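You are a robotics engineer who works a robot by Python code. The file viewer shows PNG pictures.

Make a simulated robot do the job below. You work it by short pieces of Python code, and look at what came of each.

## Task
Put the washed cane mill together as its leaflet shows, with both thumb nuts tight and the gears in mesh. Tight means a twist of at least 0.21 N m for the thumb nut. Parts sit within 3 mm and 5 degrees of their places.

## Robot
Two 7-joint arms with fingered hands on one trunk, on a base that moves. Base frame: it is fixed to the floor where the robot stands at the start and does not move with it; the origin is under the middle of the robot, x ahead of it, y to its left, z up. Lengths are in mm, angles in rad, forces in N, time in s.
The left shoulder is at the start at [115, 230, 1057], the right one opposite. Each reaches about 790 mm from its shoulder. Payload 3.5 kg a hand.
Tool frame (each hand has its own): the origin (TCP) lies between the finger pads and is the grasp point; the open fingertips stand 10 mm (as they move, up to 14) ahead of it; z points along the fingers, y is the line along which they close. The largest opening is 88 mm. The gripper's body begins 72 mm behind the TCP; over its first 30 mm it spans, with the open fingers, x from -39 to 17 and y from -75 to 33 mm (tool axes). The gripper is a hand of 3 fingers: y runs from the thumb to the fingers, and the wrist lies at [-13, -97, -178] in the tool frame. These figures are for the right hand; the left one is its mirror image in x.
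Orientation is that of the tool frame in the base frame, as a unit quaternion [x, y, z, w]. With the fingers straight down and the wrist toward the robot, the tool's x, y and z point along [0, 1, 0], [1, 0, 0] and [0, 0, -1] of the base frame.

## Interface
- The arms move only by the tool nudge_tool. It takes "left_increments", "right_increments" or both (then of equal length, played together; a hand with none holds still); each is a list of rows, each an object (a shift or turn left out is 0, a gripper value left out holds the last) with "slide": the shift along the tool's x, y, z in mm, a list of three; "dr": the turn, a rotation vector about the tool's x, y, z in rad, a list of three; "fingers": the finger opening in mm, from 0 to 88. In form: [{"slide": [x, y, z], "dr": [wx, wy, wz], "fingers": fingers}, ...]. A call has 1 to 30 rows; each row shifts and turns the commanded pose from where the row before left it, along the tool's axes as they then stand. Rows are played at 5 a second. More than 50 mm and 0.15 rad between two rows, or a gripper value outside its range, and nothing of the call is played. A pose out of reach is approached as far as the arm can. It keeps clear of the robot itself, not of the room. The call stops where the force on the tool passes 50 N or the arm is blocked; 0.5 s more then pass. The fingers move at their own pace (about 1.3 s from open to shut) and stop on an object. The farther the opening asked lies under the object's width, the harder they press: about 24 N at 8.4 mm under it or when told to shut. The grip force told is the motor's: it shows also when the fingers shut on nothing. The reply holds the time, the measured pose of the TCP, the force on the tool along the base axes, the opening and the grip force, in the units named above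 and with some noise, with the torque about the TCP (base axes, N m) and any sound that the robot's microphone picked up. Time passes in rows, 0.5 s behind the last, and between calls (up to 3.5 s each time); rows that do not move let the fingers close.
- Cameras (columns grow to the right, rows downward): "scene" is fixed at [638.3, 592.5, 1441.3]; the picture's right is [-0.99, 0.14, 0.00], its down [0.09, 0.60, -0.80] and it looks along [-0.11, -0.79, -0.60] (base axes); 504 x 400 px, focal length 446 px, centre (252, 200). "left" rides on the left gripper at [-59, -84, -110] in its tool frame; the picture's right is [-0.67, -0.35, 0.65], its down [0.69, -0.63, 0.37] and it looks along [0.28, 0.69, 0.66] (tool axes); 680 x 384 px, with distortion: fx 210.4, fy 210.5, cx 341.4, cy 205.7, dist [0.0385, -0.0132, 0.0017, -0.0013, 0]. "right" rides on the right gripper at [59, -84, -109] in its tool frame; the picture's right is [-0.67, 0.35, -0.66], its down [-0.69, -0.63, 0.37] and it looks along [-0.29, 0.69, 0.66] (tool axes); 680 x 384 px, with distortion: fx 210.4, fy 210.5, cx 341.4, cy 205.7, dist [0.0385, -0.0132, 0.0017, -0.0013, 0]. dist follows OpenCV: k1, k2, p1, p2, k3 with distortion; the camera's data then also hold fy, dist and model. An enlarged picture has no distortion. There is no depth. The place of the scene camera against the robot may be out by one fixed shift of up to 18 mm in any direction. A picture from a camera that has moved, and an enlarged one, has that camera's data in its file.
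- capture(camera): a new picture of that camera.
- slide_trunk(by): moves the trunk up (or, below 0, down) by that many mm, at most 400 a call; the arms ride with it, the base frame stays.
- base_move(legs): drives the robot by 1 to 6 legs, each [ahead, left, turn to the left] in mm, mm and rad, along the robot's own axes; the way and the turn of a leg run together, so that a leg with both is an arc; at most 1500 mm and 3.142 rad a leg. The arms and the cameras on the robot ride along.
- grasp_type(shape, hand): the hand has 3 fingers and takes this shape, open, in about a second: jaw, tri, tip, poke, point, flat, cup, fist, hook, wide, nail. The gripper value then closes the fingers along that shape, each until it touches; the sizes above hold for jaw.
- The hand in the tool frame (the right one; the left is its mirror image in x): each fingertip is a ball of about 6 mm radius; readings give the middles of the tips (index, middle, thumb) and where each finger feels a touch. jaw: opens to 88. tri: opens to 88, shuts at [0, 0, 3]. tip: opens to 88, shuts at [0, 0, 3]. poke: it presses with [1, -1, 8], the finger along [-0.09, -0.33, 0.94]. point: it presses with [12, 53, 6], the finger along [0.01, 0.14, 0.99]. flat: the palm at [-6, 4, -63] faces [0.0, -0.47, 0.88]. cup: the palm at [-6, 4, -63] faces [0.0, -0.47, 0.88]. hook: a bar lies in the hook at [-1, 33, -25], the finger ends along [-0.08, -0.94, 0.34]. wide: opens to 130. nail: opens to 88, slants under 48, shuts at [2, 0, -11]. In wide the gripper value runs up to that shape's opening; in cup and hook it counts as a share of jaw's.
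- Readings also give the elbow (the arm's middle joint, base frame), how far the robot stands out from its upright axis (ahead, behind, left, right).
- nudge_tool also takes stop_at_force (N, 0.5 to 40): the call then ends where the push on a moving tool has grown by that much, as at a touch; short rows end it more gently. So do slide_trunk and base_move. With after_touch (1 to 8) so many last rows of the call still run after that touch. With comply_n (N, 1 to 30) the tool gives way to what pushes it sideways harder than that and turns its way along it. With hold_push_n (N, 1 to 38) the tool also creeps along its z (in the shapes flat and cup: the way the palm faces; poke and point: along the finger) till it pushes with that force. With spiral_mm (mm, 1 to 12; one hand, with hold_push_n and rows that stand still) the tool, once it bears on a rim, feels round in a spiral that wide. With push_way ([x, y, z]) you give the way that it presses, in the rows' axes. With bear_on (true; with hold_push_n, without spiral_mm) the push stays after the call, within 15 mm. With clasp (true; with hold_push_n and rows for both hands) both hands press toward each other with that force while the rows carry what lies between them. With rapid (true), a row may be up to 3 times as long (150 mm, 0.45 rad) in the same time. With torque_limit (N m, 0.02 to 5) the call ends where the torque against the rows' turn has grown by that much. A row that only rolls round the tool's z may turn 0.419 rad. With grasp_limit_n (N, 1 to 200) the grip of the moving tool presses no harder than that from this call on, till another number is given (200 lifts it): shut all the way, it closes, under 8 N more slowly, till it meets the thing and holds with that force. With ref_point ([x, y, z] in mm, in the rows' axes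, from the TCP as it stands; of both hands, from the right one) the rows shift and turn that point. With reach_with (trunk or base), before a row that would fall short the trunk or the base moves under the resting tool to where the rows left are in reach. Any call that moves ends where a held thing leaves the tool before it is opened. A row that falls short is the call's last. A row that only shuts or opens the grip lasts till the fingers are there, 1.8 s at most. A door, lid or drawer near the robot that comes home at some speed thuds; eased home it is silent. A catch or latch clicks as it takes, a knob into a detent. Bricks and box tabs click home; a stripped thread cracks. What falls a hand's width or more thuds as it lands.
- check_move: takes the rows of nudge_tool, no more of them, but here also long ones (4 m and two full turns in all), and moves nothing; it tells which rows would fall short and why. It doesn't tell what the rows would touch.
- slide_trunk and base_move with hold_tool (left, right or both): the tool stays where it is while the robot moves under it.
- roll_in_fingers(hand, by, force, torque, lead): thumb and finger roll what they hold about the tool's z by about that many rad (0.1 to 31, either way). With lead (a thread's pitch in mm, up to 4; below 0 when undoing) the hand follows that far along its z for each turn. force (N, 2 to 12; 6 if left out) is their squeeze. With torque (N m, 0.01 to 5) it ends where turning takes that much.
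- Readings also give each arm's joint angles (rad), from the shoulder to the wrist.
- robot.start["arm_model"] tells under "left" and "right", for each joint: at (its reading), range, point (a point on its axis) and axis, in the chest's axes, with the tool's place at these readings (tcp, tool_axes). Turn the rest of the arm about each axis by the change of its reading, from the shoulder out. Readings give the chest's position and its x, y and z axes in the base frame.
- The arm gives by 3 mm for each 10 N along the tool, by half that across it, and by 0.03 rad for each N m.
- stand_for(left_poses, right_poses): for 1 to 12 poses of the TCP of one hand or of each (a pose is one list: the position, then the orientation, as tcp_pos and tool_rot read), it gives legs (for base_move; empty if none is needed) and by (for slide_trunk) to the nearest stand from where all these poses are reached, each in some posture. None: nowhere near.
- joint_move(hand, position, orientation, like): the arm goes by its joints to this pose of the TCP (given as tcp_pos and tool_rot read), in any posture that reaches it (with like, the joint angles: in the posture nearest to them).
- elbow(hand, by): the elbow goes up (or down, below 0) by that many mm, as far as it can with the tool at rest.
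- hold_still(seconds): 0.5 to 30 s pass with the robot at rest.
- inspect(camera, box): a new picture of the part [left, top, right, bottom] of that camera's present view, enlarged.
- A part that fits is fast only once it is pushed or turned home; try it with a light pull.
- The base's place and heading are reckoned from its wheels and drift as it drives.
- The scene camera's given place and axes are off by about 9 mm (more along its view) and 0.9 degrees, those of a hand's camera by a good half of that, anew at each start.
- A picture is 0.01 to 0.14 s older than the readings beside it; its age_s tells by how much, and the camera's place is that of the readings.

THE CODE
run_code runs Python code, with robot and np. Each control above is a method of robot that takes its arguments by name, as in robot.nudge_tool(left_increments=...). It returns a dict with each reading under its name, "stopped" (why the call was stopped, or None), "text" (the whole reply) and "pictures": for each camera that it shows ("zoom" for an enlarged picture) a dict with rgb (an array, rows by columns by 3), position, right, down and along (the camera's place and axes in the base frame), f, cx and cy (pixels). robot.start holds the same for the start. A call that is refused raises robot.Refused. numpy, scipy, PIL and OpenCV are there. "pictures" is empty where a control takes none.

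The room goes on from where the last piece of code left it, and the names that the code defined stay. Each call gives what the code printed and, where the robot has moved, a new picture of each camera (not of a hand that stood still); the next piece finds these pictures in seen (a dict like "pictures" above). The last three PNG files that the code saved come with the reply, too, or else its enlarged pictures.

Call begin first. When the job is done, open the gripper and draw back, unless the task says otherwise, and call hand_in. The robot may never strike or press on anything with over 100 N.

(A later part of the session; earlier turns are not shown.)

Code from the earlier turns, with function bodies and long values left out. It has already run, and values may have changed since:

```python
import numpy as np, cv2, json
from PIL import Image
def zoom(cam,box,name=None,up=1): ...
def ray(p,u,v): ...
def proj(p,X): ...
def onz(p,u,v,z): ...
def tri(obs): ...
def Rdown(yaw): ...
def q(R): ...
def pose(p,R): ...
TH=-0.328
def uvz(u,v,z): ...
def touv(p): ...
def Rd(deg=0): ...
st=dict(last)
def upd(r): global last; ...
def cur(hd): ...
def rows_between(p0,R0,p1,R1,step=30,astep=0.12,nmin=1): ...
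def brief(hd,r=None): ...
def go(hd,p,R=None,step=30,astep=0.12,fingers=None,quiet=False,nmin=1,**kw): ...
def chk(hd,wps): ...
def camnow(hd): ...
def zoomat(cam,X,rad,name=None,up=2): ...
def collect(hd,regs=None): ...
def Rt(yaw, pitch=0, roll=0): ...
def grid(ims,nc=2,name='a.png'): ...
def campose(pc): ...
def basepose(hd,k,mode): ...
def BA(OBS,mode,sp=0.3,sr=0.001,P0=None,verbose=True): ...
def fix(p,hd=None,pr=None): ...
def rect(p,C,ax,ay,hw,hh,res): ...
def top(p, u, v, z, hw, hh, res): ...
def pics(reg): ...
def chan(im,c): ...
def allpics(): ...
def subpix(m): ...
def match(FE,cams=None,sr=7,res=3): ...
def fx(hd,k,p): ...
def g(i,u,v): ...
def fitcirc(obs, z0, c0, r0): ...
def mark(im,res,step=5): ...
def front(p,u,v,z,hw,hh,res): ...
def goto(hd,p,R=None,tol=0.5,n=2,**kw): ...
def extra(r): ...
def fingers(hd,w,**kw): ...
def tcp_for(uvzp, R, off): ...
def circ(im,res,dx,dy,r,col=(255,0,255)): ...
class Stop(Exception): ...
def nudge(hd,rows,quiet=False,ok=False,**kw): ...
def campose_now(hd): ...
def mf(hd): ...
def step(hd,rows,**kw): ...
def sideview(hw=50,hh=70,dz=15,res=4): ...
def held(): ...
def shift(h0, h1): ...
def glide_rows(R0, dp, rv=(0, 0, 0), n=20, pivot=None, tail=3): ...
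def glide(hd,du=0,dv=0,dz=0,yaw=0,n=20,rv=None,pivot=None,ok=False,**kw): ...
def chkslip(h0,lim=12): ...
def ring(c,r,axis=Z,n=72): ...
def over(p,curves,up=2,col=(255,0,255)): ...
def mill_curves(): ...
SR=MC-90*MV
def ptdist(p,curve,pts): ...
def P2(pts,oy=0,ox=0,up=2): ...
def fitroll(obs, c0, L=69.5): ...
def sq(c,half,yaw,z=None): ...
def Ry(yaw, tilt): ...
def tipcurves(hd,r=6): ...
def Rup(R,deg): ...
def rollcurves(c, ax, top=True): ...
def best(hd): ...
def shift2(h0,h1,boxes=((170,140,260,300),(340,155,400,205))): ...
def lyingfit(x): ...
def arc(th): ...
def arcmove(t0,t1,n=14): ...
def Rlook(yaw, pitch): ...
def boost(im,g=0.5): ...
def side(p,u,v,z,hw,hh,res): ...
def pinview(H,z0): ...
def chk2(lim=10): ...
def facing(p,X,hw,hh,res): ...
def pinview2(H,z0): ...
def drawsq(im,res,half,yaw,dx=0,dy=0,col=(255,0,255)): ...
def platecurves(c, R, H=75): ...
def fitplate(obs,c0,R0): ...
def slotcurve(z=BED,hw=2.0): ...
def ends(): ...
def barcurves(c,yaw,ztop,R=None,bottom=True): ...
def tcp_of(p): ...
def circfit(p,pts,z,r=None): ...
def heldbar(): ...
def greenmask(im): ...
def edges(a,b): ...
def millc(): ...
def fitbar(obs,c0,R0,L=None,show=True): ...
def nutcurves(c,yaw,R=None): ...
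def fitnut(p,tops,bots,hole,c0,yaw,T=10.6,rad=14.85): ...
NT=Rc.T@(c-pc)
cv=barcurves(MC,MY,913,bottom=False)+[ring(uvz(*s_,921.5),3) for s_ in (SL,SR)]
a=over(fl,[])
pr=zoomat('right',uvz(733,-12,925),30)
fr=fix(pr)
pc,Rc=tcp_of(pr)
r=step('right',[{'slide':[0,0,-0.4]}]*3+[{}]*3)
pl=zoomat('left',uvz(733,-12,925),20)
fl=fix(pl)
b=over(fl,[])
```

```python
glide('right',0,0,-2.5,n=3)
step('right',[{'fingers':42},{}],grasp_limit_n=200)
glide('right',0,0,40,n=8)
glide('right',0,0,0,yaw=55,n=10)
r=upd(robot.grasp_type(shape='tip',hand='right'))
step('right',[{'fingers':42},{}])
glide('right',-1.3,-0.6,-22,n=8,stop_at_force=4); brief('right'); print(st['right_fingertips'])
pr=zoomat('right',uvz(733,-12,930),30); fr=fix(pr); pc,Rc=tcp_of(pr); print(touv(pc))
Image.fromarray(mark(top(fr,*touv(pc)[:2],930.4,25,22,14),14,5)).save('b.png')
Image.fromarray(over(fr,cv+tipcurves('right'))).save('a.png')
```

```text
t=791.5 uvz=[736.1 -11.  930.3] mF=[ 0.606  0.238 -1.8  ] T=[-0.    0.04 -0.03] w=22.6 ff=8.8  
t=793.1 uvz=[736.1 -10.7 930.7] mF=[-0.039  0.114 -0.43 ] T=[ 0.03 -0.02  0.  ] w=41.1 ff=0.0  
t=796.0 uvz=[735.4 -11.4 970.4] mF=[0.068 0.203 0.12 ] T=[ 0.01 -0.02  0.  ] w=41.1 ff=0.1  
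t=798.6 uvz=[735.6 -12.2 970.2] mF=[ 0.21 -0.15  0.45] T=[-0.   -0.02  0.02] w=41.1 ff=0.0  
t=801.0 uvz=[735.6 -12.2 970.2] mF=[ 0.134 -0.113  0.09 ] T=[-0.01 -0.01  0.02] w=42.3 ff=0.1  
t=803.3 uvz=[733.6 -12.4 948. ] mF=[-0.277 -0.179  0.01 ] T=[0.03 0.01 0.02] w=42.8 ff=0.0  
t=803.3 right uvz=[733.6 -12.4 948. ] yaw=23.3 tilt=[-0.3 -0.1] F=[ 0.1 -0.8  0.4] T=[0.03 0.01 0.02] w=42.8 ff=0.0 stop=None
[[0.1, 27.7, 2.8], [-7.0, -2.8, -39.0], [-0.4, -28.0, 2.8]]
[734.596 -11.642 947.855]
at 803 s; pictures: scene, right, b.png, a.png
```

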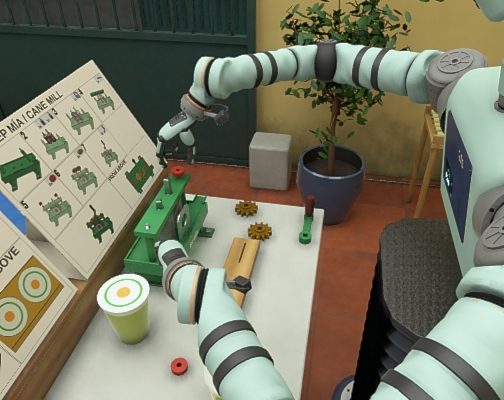

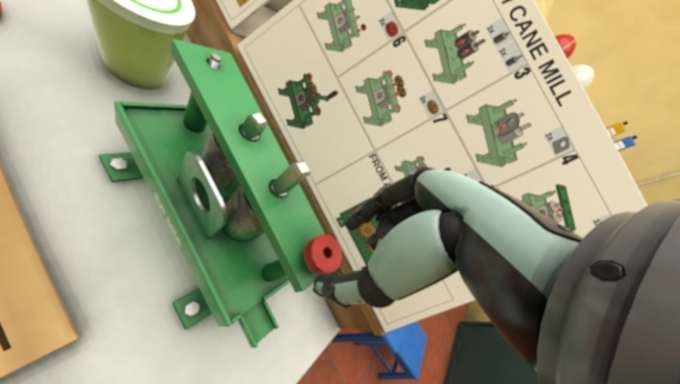

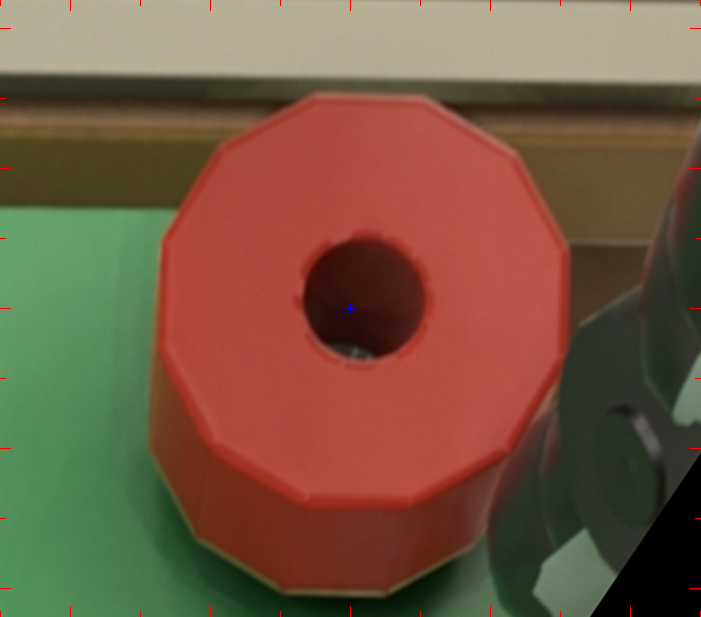

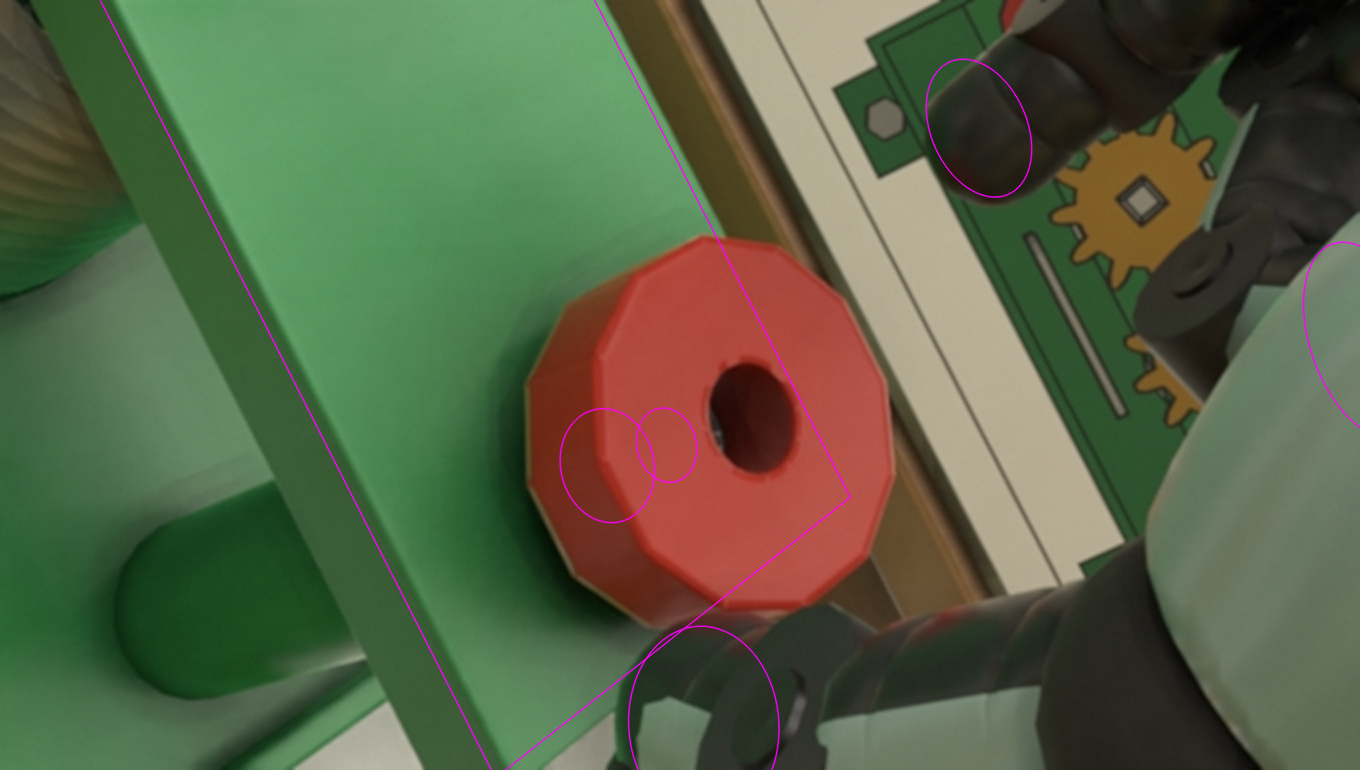

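```python
glide('right',0.7,0.0,-18.7,n=10,stop_at_force=3)
pl=zoomat('left',uvz(733,-12,925),20); a=over(pl,[])
def rest(r): return [l for l in r['text'].split('\n') if not l.startswith(('left_','right_','chest','robot x','stands','trunk','time'))]
r=upd(robot.roll_in_fingers(hand='right',by=6.28,force=6,torque=0.1,lead=1.25)); brief('right'); print(rest(r), st['right_fingertips'])
pl=zoomat('left',uvz(733,-12,925),20); b=over(pl,[])
grid([a[150:620,330:1030],b[150:620,330:1030]],2,'a.png')
pr=zoomat('right',uvz(733,-12,930),30); Image.fromarray(over(pr,[])).save('b.png')
```

```text
t=806.1 uvz=[735.6 -13.7 928.7] mF=[-0.161 -0.118 -0.17 ] T=[ 0.02 -0.02  0.03] w=42.8 ff=0.0  
t=831.1 right uvz=[734.  -12.8 928.5] yaw=23.3 tilt=[-0.3 -0.1] F=[0.4 0.4 0.5] T=[-0.01  0.03  0.03] w=26.7 ff=0.1 stop=None
['fingers rolled: 6.283', 'strokes: 11'] [[8.4, 20.5, 4.2], [-7.4, -2.9, -43.7], [-8.3, -21.0, 3.5]]
at 831 s; pictures: scene, right, a.png, b.png
```

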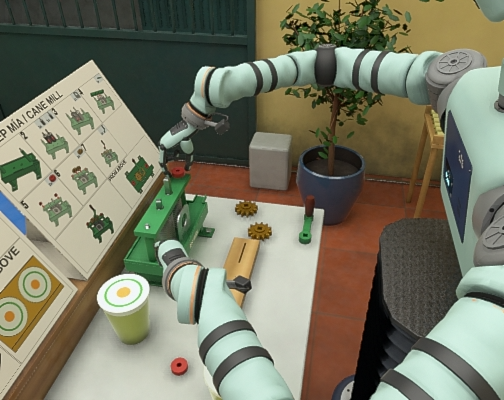

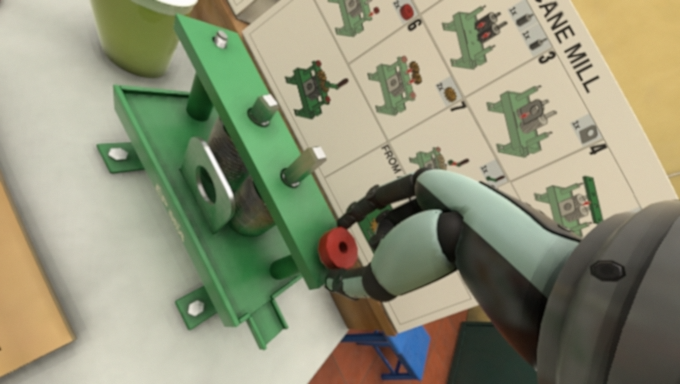

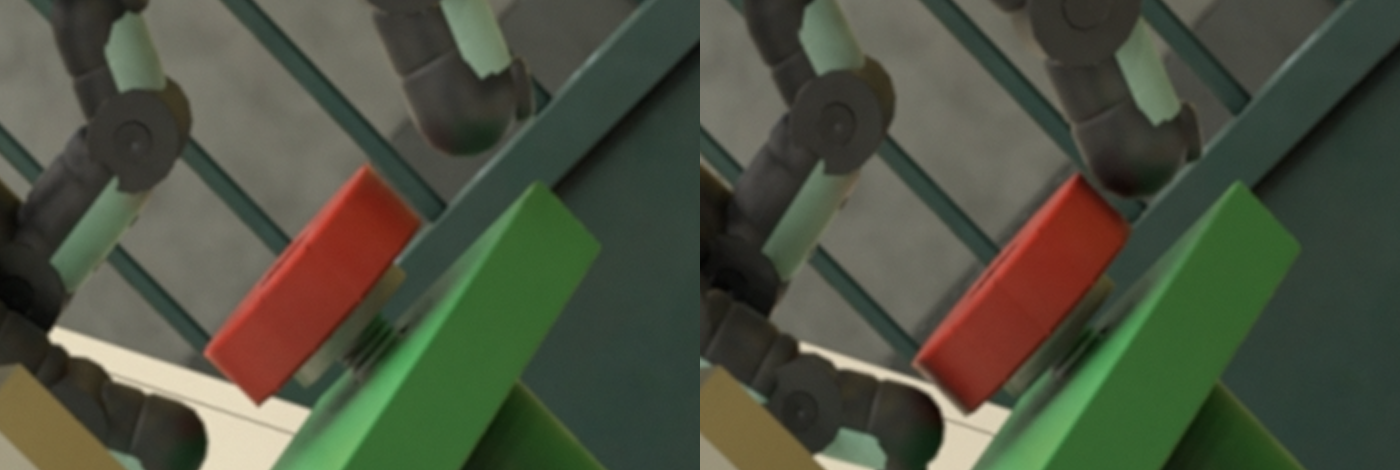

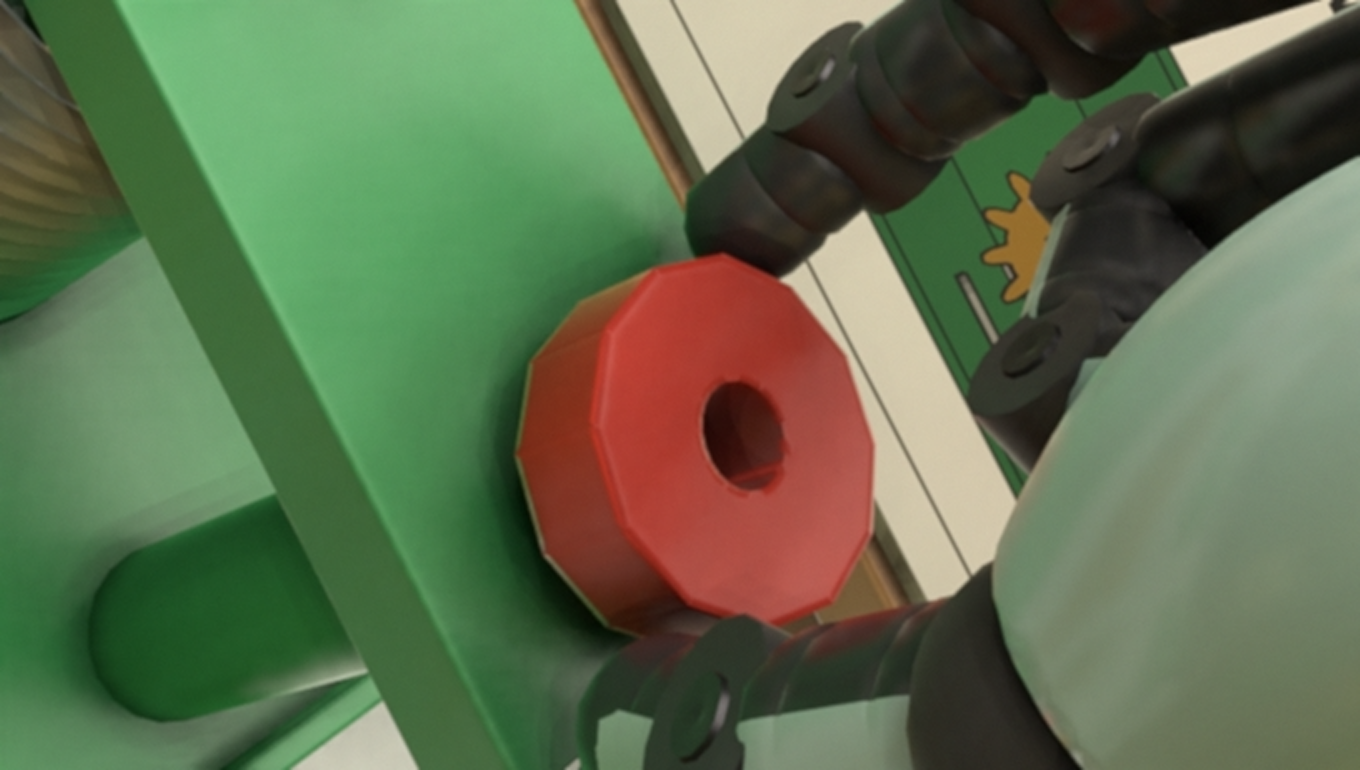

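```python
r=upd(robot.roll_in_fingers(hand='right',by=14,force=6,torque=0.1,lead=1.4)); brief('right'); print(rest(r), st['right_fingertips'])
pl=zoomat('left',uvz(733,-12,925),20); a=over(pl,[])
grid([b[150:620,330:1030],a[150:620,330:1030]],2,'a.png')
```

```text
t=888.6 right uvz=[736.1 -11.4 926.2] yaw=-6.4 tilt=[-0.2  0.3] F=[-0.2  0.3  0.5] T=[0.03 0.01 0.01] w=34.6 ff=0.0 stop=the twist at the wrist rose to the torque asked for
['fingers rolled: 13.073', 'strokes: 20', 'stopped: the twist at the wrist rose to the torque asked for'] [[0.0, 23.5, 2.9], [-6.7, -3.2, -40.3], [-1.3, -23.1, 1.8]]
at 889 s; pictures: scene, right, a.png
```

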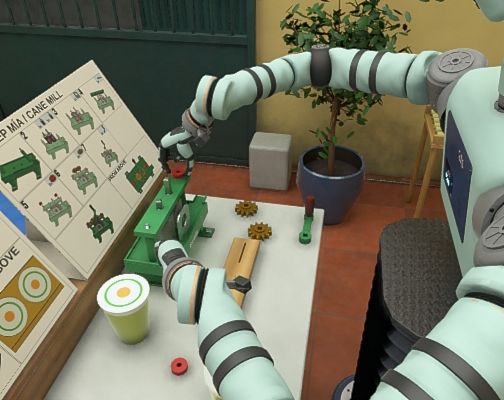

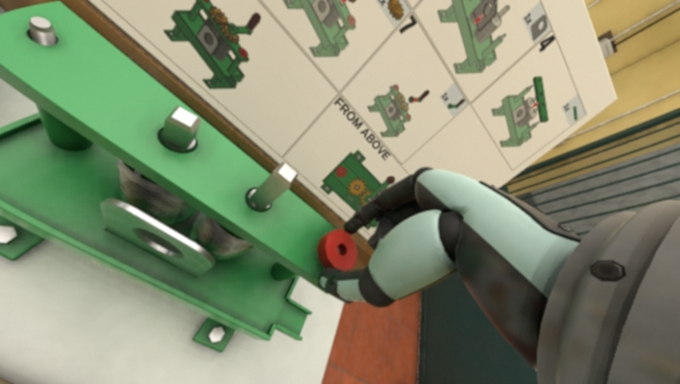

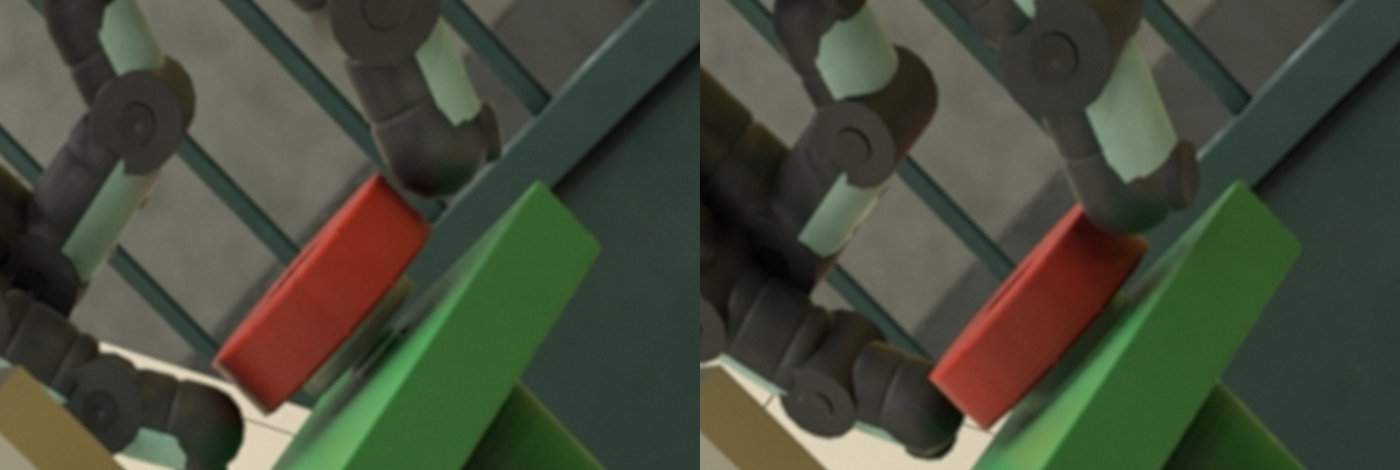

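```python
def mtorque(hd,n=8):
    T=[];F=[]
    for i in range(n):
        r=upd(robot.hold_still(seconds=0.5)); T.append(touv(r[hd+'_torque'])); F.append(mf(hd))
    T=np.array(T); print('T',T.mean(0).round(3),'+-',(T.std(0)/np.sqrt(n)).round(3),'F',np.mean(F,0).round(1)); return T.mean(0)
step('right',[{'fingers':40},{}])
glide('right',0,0,0,yaw=30,n=8,stop_at_force=4)
T0=mtorque('right',10)
pr=zoomat('right',uvz(733,-12,926),30); fr=fix(pr); pc,Rc=tcp_of(pr); print(touv(pc)); brief('right')
Image.fromarray(mark(top(fr,*touv(pc)[:2],926,25,22,14),14,5)).save('b.png')
```

```text
t=889.5 uvz=[736.1 -11.4 926.2] mF=[ 0.035 -0.073  0.09 ] T=[-0.02  0.03 -0.01] w=39.5 ff=0.2  
t=891.9 uvz=[733.8 -12.  926.2] mF=[ 0.035 -0.009 -0.18 ] T=[0.02 0.05 0.  ] w=39.5 ff=0.0  
T [-0.     0.004  0.001] +- [0.006 0.003 0.003] F [-0.1  0.1 -0. ]
[735.071 -12.052 925.899]
t=897.0 right uvz=[733.8 -12.  926.1] yaw=23.6 tilt=[-0.4  0.2] F=[ 0.6 -0.1  0.8] T=[-0.    0.01  0.  ] w=39.5 ff=0.0 stop=None
at 897 s; pictures: scene, right, b.png
```

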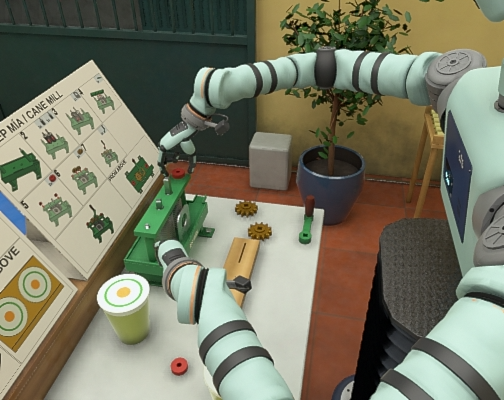

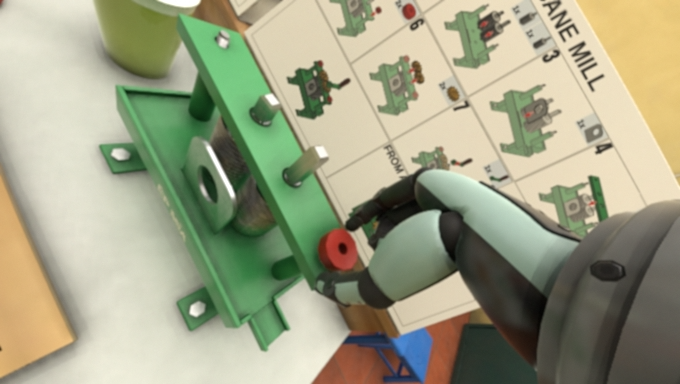

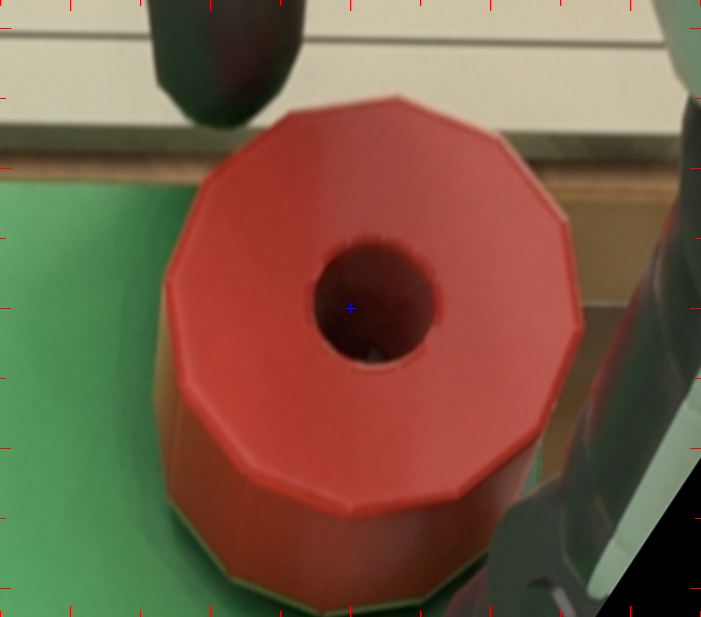

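```python
glide('right',0,-0.8,-0.8,yaw=12,n=5)
step('right',[{'fingers':0},{},{}],grasp_limit_n=200); print(st['right_fingertips'],st['right_touch'])
def nutang(hd,S,z,name=None):
    p=zoomat(hd,uvz(*S,z),28); f=fix(p); im=top(f,*S,z,22,22,10)
    return mark(im,10,5)
ims=[nutang('right',SR,925.5)]
for i in range(6):
    r=step('right',[{'dr':[0,0,0.02]}]*3+[{}]*2,torque_limit=0.33)
    T=mtorque('right',4); print('   yaw',np.degrees(np.arctan2(cur('right')[1][1,1],cur('right')[1][0,1])-TH).round(1))
    if i%2: ims.append(nutang('right',SR,925.5))
    if T[2]>0.27 or r['stopped']: break
ims.append(nutang('right',SR,925.5))
grid(ims,3,'a.png')
```

```text
t=898.6 uvz=[735.7 -13.9 925.1] mF=[ 0.165 -0.018 -0.12 ] T=[-0.01 -0.01  0.01] w=39.5 ff=0.0  
t=900.3 uvz=[734.6 -12.7 923.4] mF=[ 0.4    0.717 -0.03 ] T=[ 0.03 -0.01  0.06] w=20.8 ff=23.9  
[[0.8, 15.6, 2.8], [-7.2, -3.0, -44.6], [-1.1, -18.1, 1.9]] [[-0.8, 13.9, 3.8], None, [0.2, -13.7, 2.3]]
t=901.5 uvz=[734.3 -12.6 923.5] mF=[0.628 1.259 0.04 ] T=[ 0.04 -0.03  0.04] w=20.1 ff=24.2  
T [ 0.031 -0.037  0.118] +- [0.013 0.002 0.006] F [ 1.8  0.6 -0.2]
   yaw 32.6
t=904.8 uvz=[734.5 -13.2 923.6] mF=[ 0.997  1.818 -0.32 ] T=[ 0.01 -0.06  0.23] w=20.1 ff=23.5  
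T [ 0.004 -0.02   0.235] +- [0.011 0.006 0.008] F [ 2.8  1.2 -0. ]
   yaw 29.3
t=907.9 uvz=[734.2 -12.2 925.8] mF=[2.728 0.706 1.19 ] T=[ 0.01 -0.02  0.28] w=19.3 ff=23.9  
T [ 0.004 -0.02   0.23 ] +- [0.005 0.011 0.009] F [2.6 1.3 0.6]
   yaw 25.9
t=911.0 uvz=[734.3 -12.  926. ] mF=[-0.233  2.794  0.35 ] T=[0.01 0.   0.26] w=19.2 ff=23.8  
T [ 0.025 -0.005  0.27 ] +- [0.01  0.009 0.006] F [-0.3  2.8 -0.1]
   yaw 22.7
t=914.1 uvz=[736.6 -12.9 924.9] mF=[0.679 0.643 0.13 ] T=[-0.02 -0.01  0.25] w=19.2 ff=23.9  
T [ 0.007 -0.013  0.275] +- [0.006 0.01  0.007] F [ 0.3 -0.2  0.1]
   yaw 18.9
at 916 s; pictures: scene, right, a.png
```

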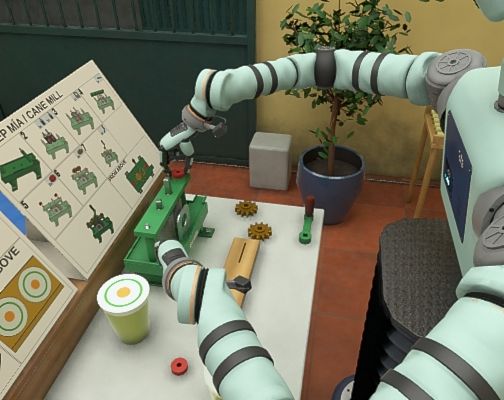

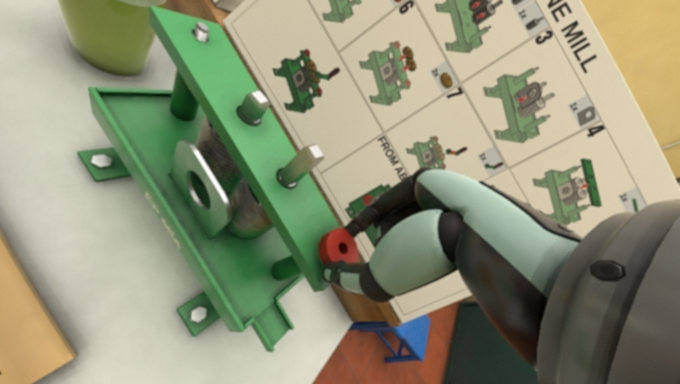

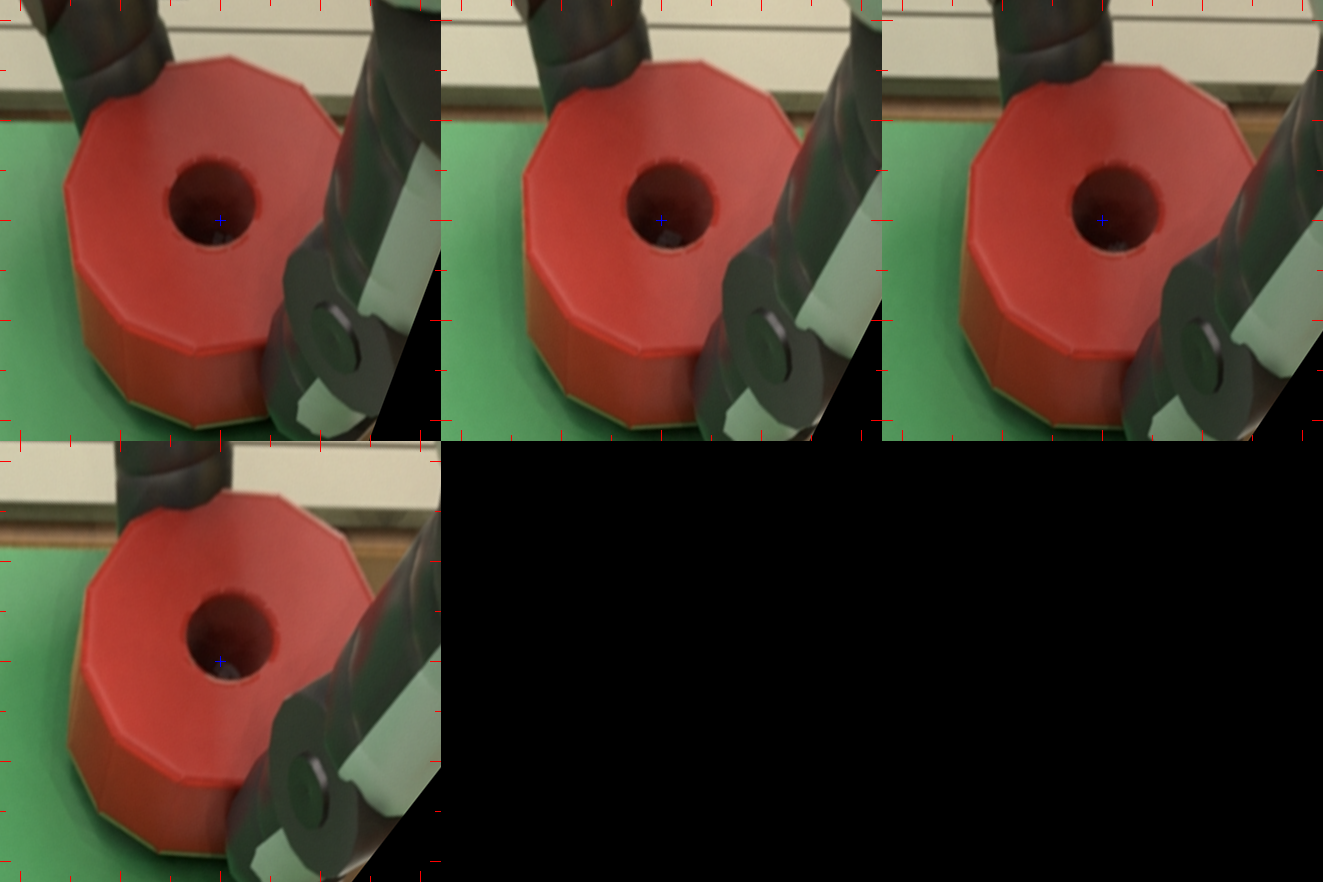

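```python
for i in range(3):
    r=step('right',[{'dr':[0,0,0.02]}]*3+[{}]*2,torque_limit=0.2)
    T=mtorque('right',5); print('   yaw',np.degrees(np.arctan2(cur('right')[1][1,1],cur('right')[1][0,1])-TH).round(1))
    if T[2]>0.295 or r['stopped']: break
ims=[nutang('right',SR,925.5)]
step('right',[{'dr':[0,0,-0.02]}]*2+[{}])
step('right',[{'fingers':42},{}])
ims.append(nutang('right',SR,925.5))
glide('right',0,0,50,n=10,stop_at_force=5)
ims.append(nutang('right',SR,925.5))
grid(ims,3,'a.png')
pl=zoomat('left',uvz(733,-12,925),20); Image.fromarray(over(pl,[])).save('b.png')
```

```text
t=917.3 uvz=[737.1 -18.2 923.5] mF=[-0.294 -5.624 -0.22 ] T=[-0.03 -0.02  0.09] w=18.9 ff=24.1  
T [ 0.002 -0.025  0.06 ] +- [0.013 0.011 0.014] F [-0.6 -7.1 -0. ]
   yaw 14.8
t=921.0 uvz=[734.7 -17.8 924.7] mF=[-0.23  -6.279 -0.24 ] T=[ 0.   -0.06  0.04] w=18.5 ff=23.7  
T [-0.003 -0.041  0.042] +- [0.005 0.009 0.005] F [-0.5 -6.3  0.2]
   yaw 11.7
t=924.7 uvz=[736.1 -16.9 924.7] mF=[ 0.052 -4.81  -0.11 ] T=[ 0.   -0.03  0.05] w=18.3 ff=24.3  
T [ 0.005 -0.051  0.076] +- [0.008 0.013 0.006] F [-0.2 -5.4 -0. ]
   yaw 8.1
t=928.2 uvz=[735.4 -17.2 924.3] mF=None T=[-0.01 -0.    0.01] w=18.3 ff=23.8  
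t=930.8 uvz=[735.9 -17.5 924.3] mF=[-0.105 -0.965  0.04 ] T=[-0.01 -0.    0.  ] w=42.0 ff=0.1  
t=934.0 uvz=[735.6 -12.8 974.3] mF=[-0.323 -0.385  0.06 ] T=[0.03 0.01 0.02] w=42.0 ff=0.1
at 934 s; pictures: scene, right, a.png, b.png
```

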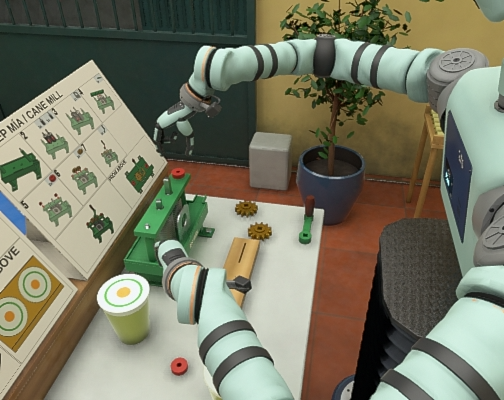

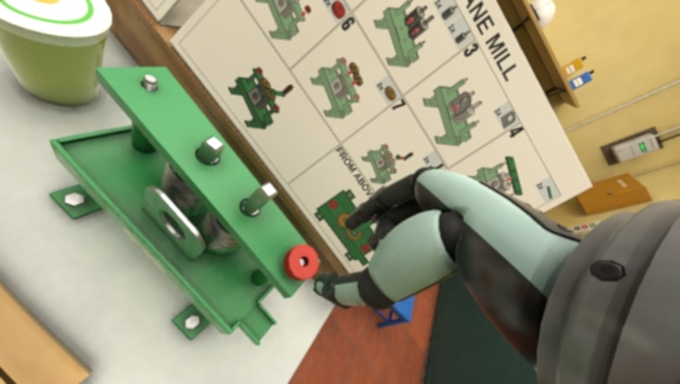

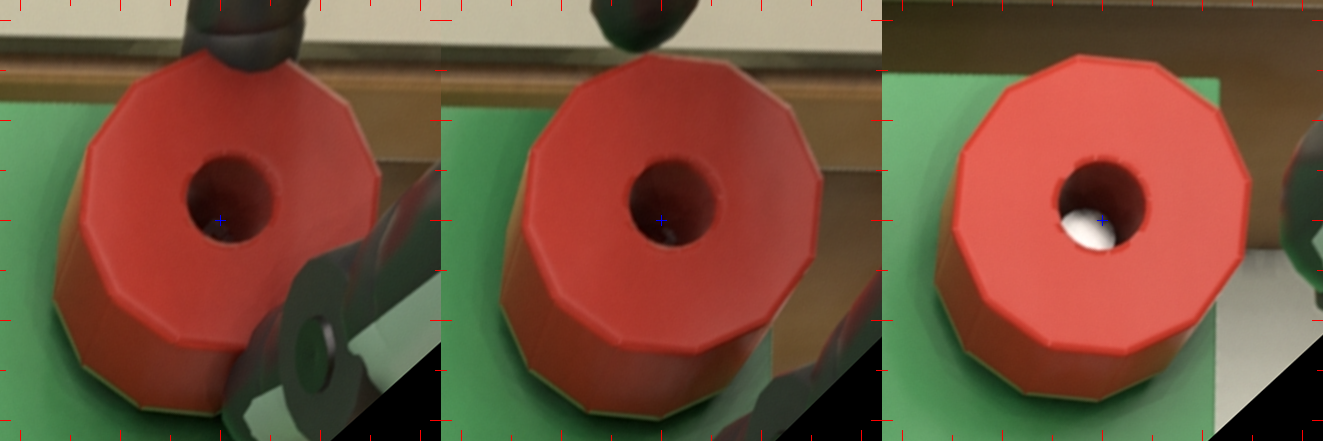

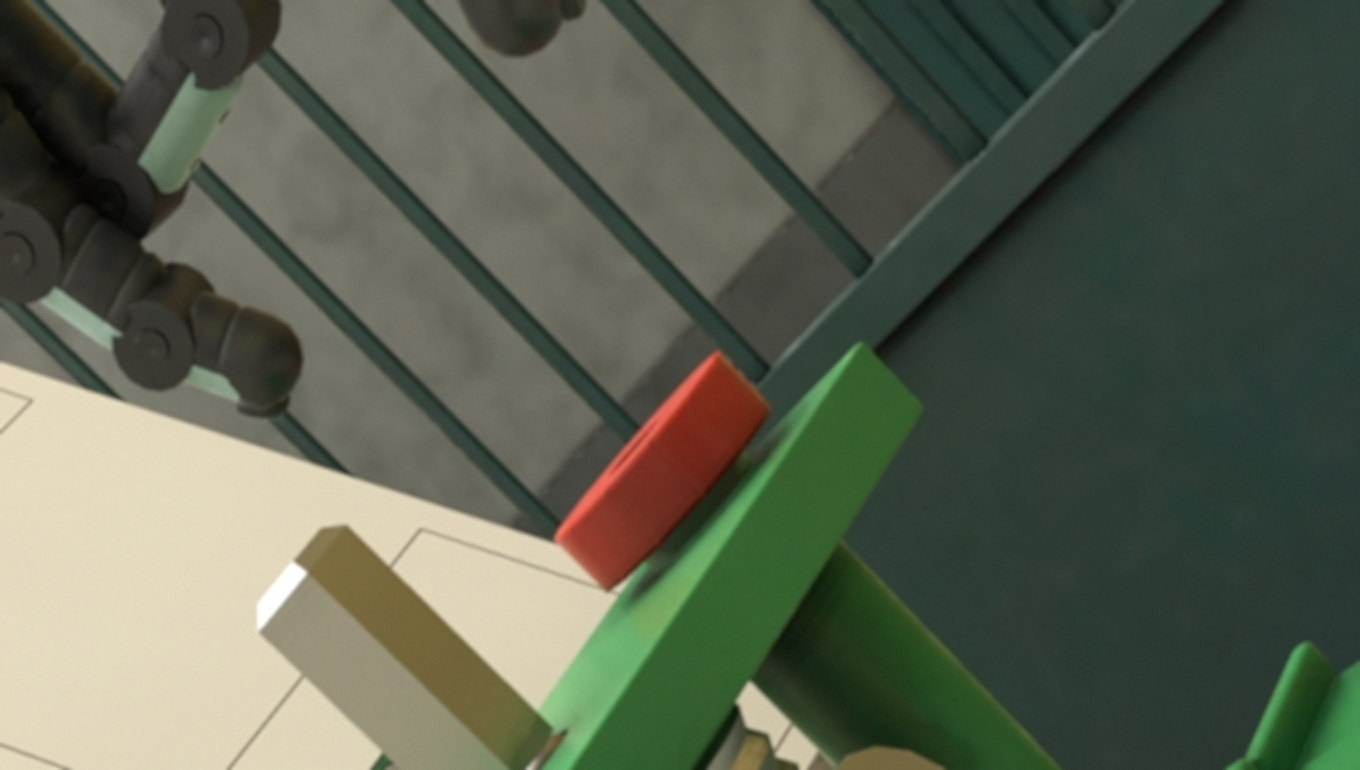

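```python
r=upd(robot.grasp_type(shape='tri',hand='right'))
step('right',[{'fingers':42},{}])
y0=np.degrees(np.arctan2(cur('right')[1][1,1],cur('right')[1][0,1])-TH)
glide('right',0,0,-28,yaw=24-y0,n=10,stop_at_force=4)
pr=zoomat('right',uvz(733,-12,926),30); fr=fix(pr); pc,Rc=tcp_of(pr); print(touv(pc)); brief('right')
def redcentre(f,c,z):
    res=10; im=top(f,c[0],c[1],z,12,12,res).astype(float)
    dark=(im[...,0]<0.62*np.median(im[...,0]))|((im[...,1]>0.75*im[...,0]))
    n,lab,stt,cen=cv2.connectedComponentsWithStats(cv2.morphologyEx(dark.astype(np.uint8),cv2.MORPH_CLOSE,np.ones((9,9),np.uint8)))
    k=1+np.argmin([np.linalg.norm(cen[j]-120) if stt[j,4]>1500 else 1e9 for j in range(1,n)])
    (x,y),rr=cv2.minEnclosingCircle(np.argwhere(lab==k)[:,::-1].astype(np.float32))
    return np.array([c[0]+(120-y)/res,c[1]+(120-x)/res]),rr/res
cn,rr=redcentre(fr,touv(pc)[:2],925.5); print(cn,rr,cn-touv(pc)[:2])
Image.fromarray(mark(top(fr,*touv(pc)[:2],925.5,25,22,14),14,5)).save('b.png')
```

```text
t=936.5 uvz=[735.6 -12.8 974.3] mF=[-0.254  0.125 -0.05 ] T=[ 0.02  0.02 -0.02] w=41.9 ff=0.0  
t=939.3 uvz=[736.7 -13.1 947.1] mF=[ 0.484  0.408 -0.2  ] T=[ 0.02 -0.03 -0.02] w=42.0 ff=0.1  
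[736.421 -11.937 947.365]
t=939.3 right uvz=[736.7 -13.1 947.1] yaw=23.7 tilt=[-0.3  0.1] F=[0.4 0.4 0.2] T=[ 0.02 -0.03 -0.02] w=42.0 ff=0.1 stop=None
[736.321 -12.937] 4.41815414428711 [-0.1 -1. ]
at 939 s; pictures: scene, right, b.png
```

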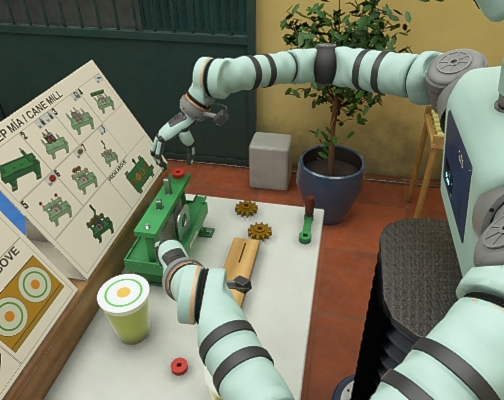

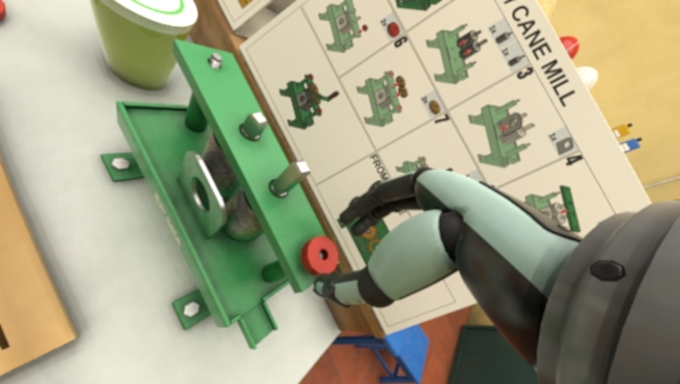

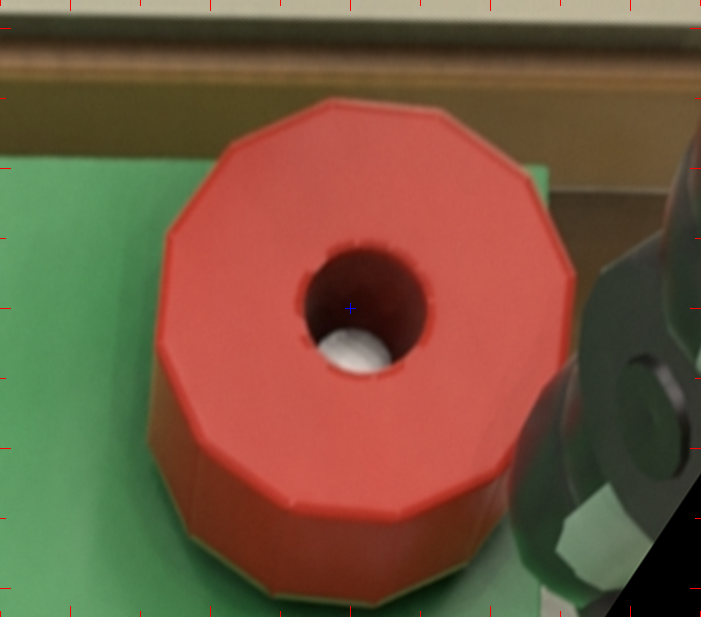

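```python
glide('right',0.4,0.3,-23,n=10,stop_at_force=3)
step('right',[{'fingers':0},{},{}],grasp_limit_n=200); print(st['right_fingertips'],st['right_touch'])
ims=[nutang('right',SR,925.5)]
Tp=0
for i in range(8):
    r=step('right',[{'dr':[0,0,0.015]}]*2+[{}]*2,ref_point=[0,0,0])
    T=mtorque('right',4); print('   yaw',np.degrees(np.arctan2(cur('right')[1][1,1],cur('right')[1][0,1])-TH).round(1))
    if T[2]>0.29 or r['stopped'] or T[2]<Tp-0.06: break
    Tp=T[2]
ims.append(nutang('right',SR,925.5))
grid(ims,3,'a.png')
```

```text
t=942.3 uvz=[737.2 -14.1 924.8] mF=[ 0.118 -0.192 -0.23 ] T=[-0.02  0.02  0.04] w=42.0 ff=0.1  
t=944.0 uvz=[737.2 -14.3 924.6] mF=[-0.025 -0.114  0.11 ] T=[ 0.   -0.04 -0.03] w=18.3 ff=17.0  
[[8.5, 15.7, 4.4], [-8.4, 14.3, 2.6], [-0.2, -17.4, 2.1]] [[6.5, 12.3, 4.4], [-6.1, 12.0, 3.0], [-0.1, -14.1, 1.7]]
t=945.0 uvz=[736.9 -14.7 924.5] mF=[ 1.216 -0.22  -0.05 ] T=[ 0.03 -0.02  0.02] w=18.3 ff=19.1  
T [ 0.007 -0.013  0.012] +- [0.006 0.01  0.017] F [0.8 0.6 0. ]
   yaw 22.2
t=947.9 uvz=[735.1 -12.9 924.4] mF=[-1.3    0.096  0.   ] T=[0.01 0.   0.06] w=17.7 ff=24.2  
T [0.003 0.014 0.068] +- [0.007 0.014 0.004] F [-1.3  0.4  0.2]
   yaw 20.7
t=950.8 uvz=[734.7 -15.  922.9] mF=[-1.075  0.521  0.12 ] T=[ 0.02 -0.    0.18] w=16.3 ff=24.1  
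T [0.021 0.007 0.155] +- [0.008 0.01  0.01 ] F [-0.9  0.9 -0.1]
   yaw 19.0
t=953.7 uvz=[734.7 -15.  923. ] mF=[-1.185  2.364  0.12 ] T=[ 0.04 -0.03  0.17] w=16.4 ff=23.5  
T [0.034 0.001 0.195] +- [0.015 0.008 0.009] F [-1.5  2.1 -0.1]
   yaw 17.2
t=956.6 uvz=[734.8 -14.9 923. ] mF=[-1.166  0.385 -0.19 ] T=[0.01 0.01 0.28] w=16.4 ff=24.2  
T [ 0.037 -0.001  0.255] +- [0.001 0.012 0.003] F [-0.9  0.2  0. ]
   yaw 15.6
t=959.7 uvz=[734.8 -15.  923. ] mF=[-1.22  -0.077  0.06 ] T=[0.02 0.04 0.29] w=16.4 ff=24.5  
T [0.006 0.028 0.308] +- [0.01  0.003 0.01 ] F [-1.1 -0.7  0. ]
   yaw 14.2
at 962 s; pictures: scene, right, a.png
```

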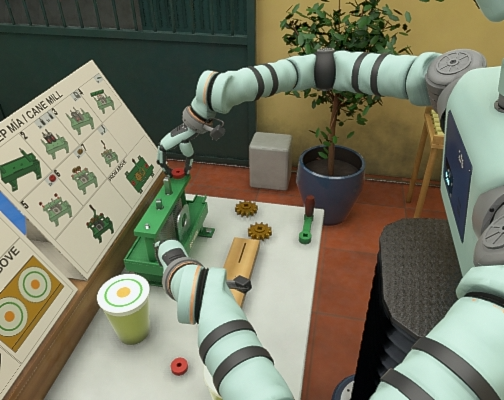

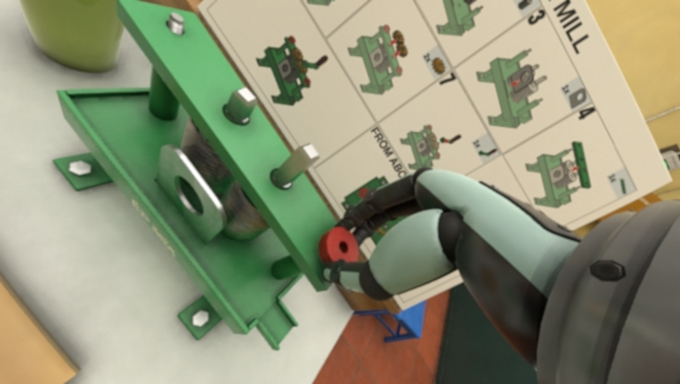

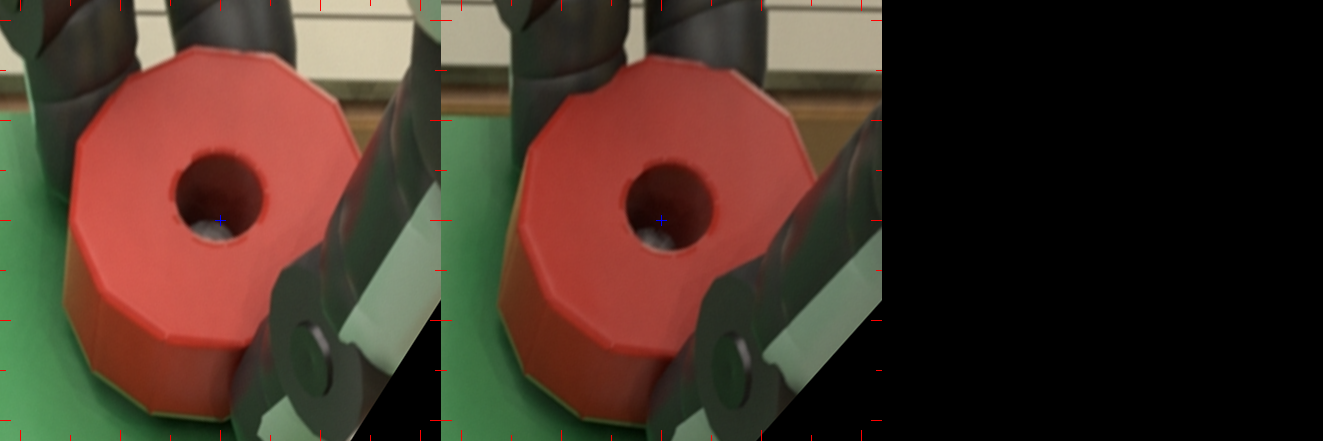

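```python
step('right',[{'fingers':42},{}])
glide('right',0,0,60,n=10,stop_at_force=6)
chk('left',[(uvz(640,280,950),Rlook(-48,30)),(uvz(610,350,930),Rt(-60)),(uvz(628,357,850),Rt(-60)),(uvz(628,357,772),Rt(-60)),(uvz(628,357,950),Rt(-60)),(uvz(736,168,950),Rt(-60)),(uvz(736,168,925),Rt(-60))])
chk('left',[(uvz(640,280,950),Rlook(-48,30)),(uvz(610,350,930),Rt(0)),(uvz(628,357,850),Rt(0)),(uvz(628,357,772),Rt(0)),(uvz(628,357,950),Rt(0)),(uvz(736,168,950),Rt(0)),(uvz(736,168,925),Rt(20)),(uvz(736,168,925),Rt(-80))])
print(touv(st['left_elbow']))
```

```text
t=963.4 uvz=[736.1 -14.  924.5] mF=[-0.357 -0.565 -0.44 ] T=[0.01 0.   0.  ] w=42.3 ff=0.2  
t=967.0 uvz=[737.2 -14.1 985.4] mF=[-0.366  0.393 -0.03 ] T=[ 0.02 -0.   -0.02] w=42.2 ff=0.2  
every row is in reach
left fingertips at the last pose, as now bent (base frame): [[748.0, -97.0, 923.0], [762.0, -95.0, 923.0], [746.0, -60.0, 924.0]]
every row is in reach
left fingertips at the last pose, as now bent (base frame): [[742.0, -95.0, 923.0], [755.0, -99.0, 923.0], [752.0, -60.0, 924.0]]
[ 361.364  601.585 1017.5  ]
at 967 s; pictures: scene, right
```

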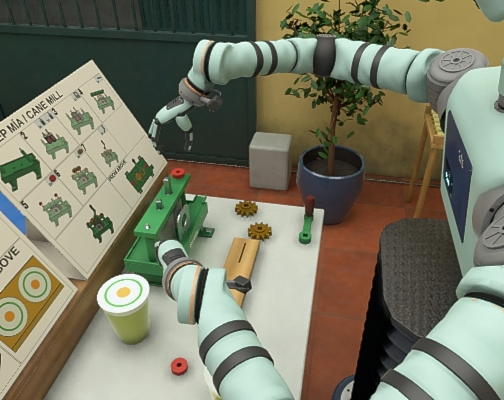

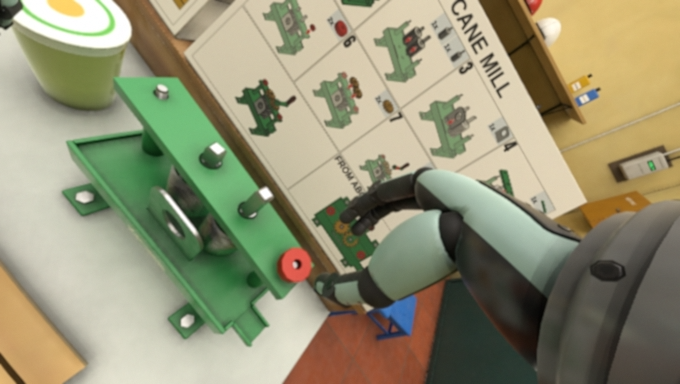

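```python
go('left',uvz(630,275,950),Rlook(-48,30),stop_at_force=8)
go('left',uvz(615,345,930),Rt(0),stop_at_force=8); print(touv(st['left_elbow']),st['left_joint angles'])
r=upd(robot.grasp_type(shape='tri',hand='left'))
go('left',uvz(625,357,850),Rt(0),fingers=42,stop_at_force=6); print(touv(st['left_elbow']),st['left_joint angles'])
chk('right',[(uvz(640,-20,985),Rt(30)),(uvz(640,-15,900),Rlook(48,30))])
go('right',uvz(640,-20,985),Rt(30),fingers=20,stop_at_force=8)
go('right',uvz(640,-15,900),Rlook(48,30),stop_at_force=8); print(touv(st['right_elbow']))
pn=zoomat('left',uvz(628,357,774),30); fn=fix(pn); pc,Rc=tcp_of(pn); print(touv(pc))
Image.fromarray(mark(top(fn,628,357,774.3,30,25,14),14,5)).save('b.png')
```

```text
t=970.3 left uvz=[627.8 274.1 950.5] yaw=-48.4 tilt=[ 19.3 -21.2] F=[-0.7 -0.2 -0.5] T=[-0.   -0.02 -0.02] w=24.6 ff=0.0 stop=None
t=974.2 left uvz=[616.2 344.5 930.2] yaw=-0.2 tilt=[ 0.2 -0.3] F=[ 0.   0.  -0.2] T=[-0.   -0.02 -0.02] w=24.6 ff=0.1 stop=None
[ 379.212  609.666 1075.9  ] [1.084, 1.121, -0.84, 2.129, 1.367, -1.733, 1.71]
t=979.0 left uvz=[624.2 358.4 848.8] yaw=0.4 tilt=[-0.2  0.3] F=[0.1 0.7 1. ] T=[-0.03 -0.   -0.02] w=41.8 ff=0.1 stop=None
[ 364.148  606.441 1034.3  ] [0.923, 1.056, -0.888, 2.026, 1.105, -1.557, 1.611]
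every row is in reach
right fingertips at the last pose, as now bent (base frame): [[619.0, -201.0, 909.0], [626.0, -213.0, 910.0], [580.0, -231.0, 883.0]]
t=983.4 right uvz=[639.8 -19.1 985. ] yaw=29.9 tilt=[ 0.  -0.3] F=[-0.5 -0.8 -0.7] T=[ 0.02 -0.02  0.02] w=20.6 ff=0.1 stop=None
t=987.8 right uvz=[639.1 -15.5 901. ] yaw=47.5 tilt=[18.8 21.4] F=[0.2 0.3 0.4] T=[-0.01 -0.01 -0.01] w=20.6 ff=0.1 stop=None
[ 314.104 -342.258 1041.6  ]
[623.143 355.961 847.841]
at 988 s; pictures: scene, right, left, b.png
```

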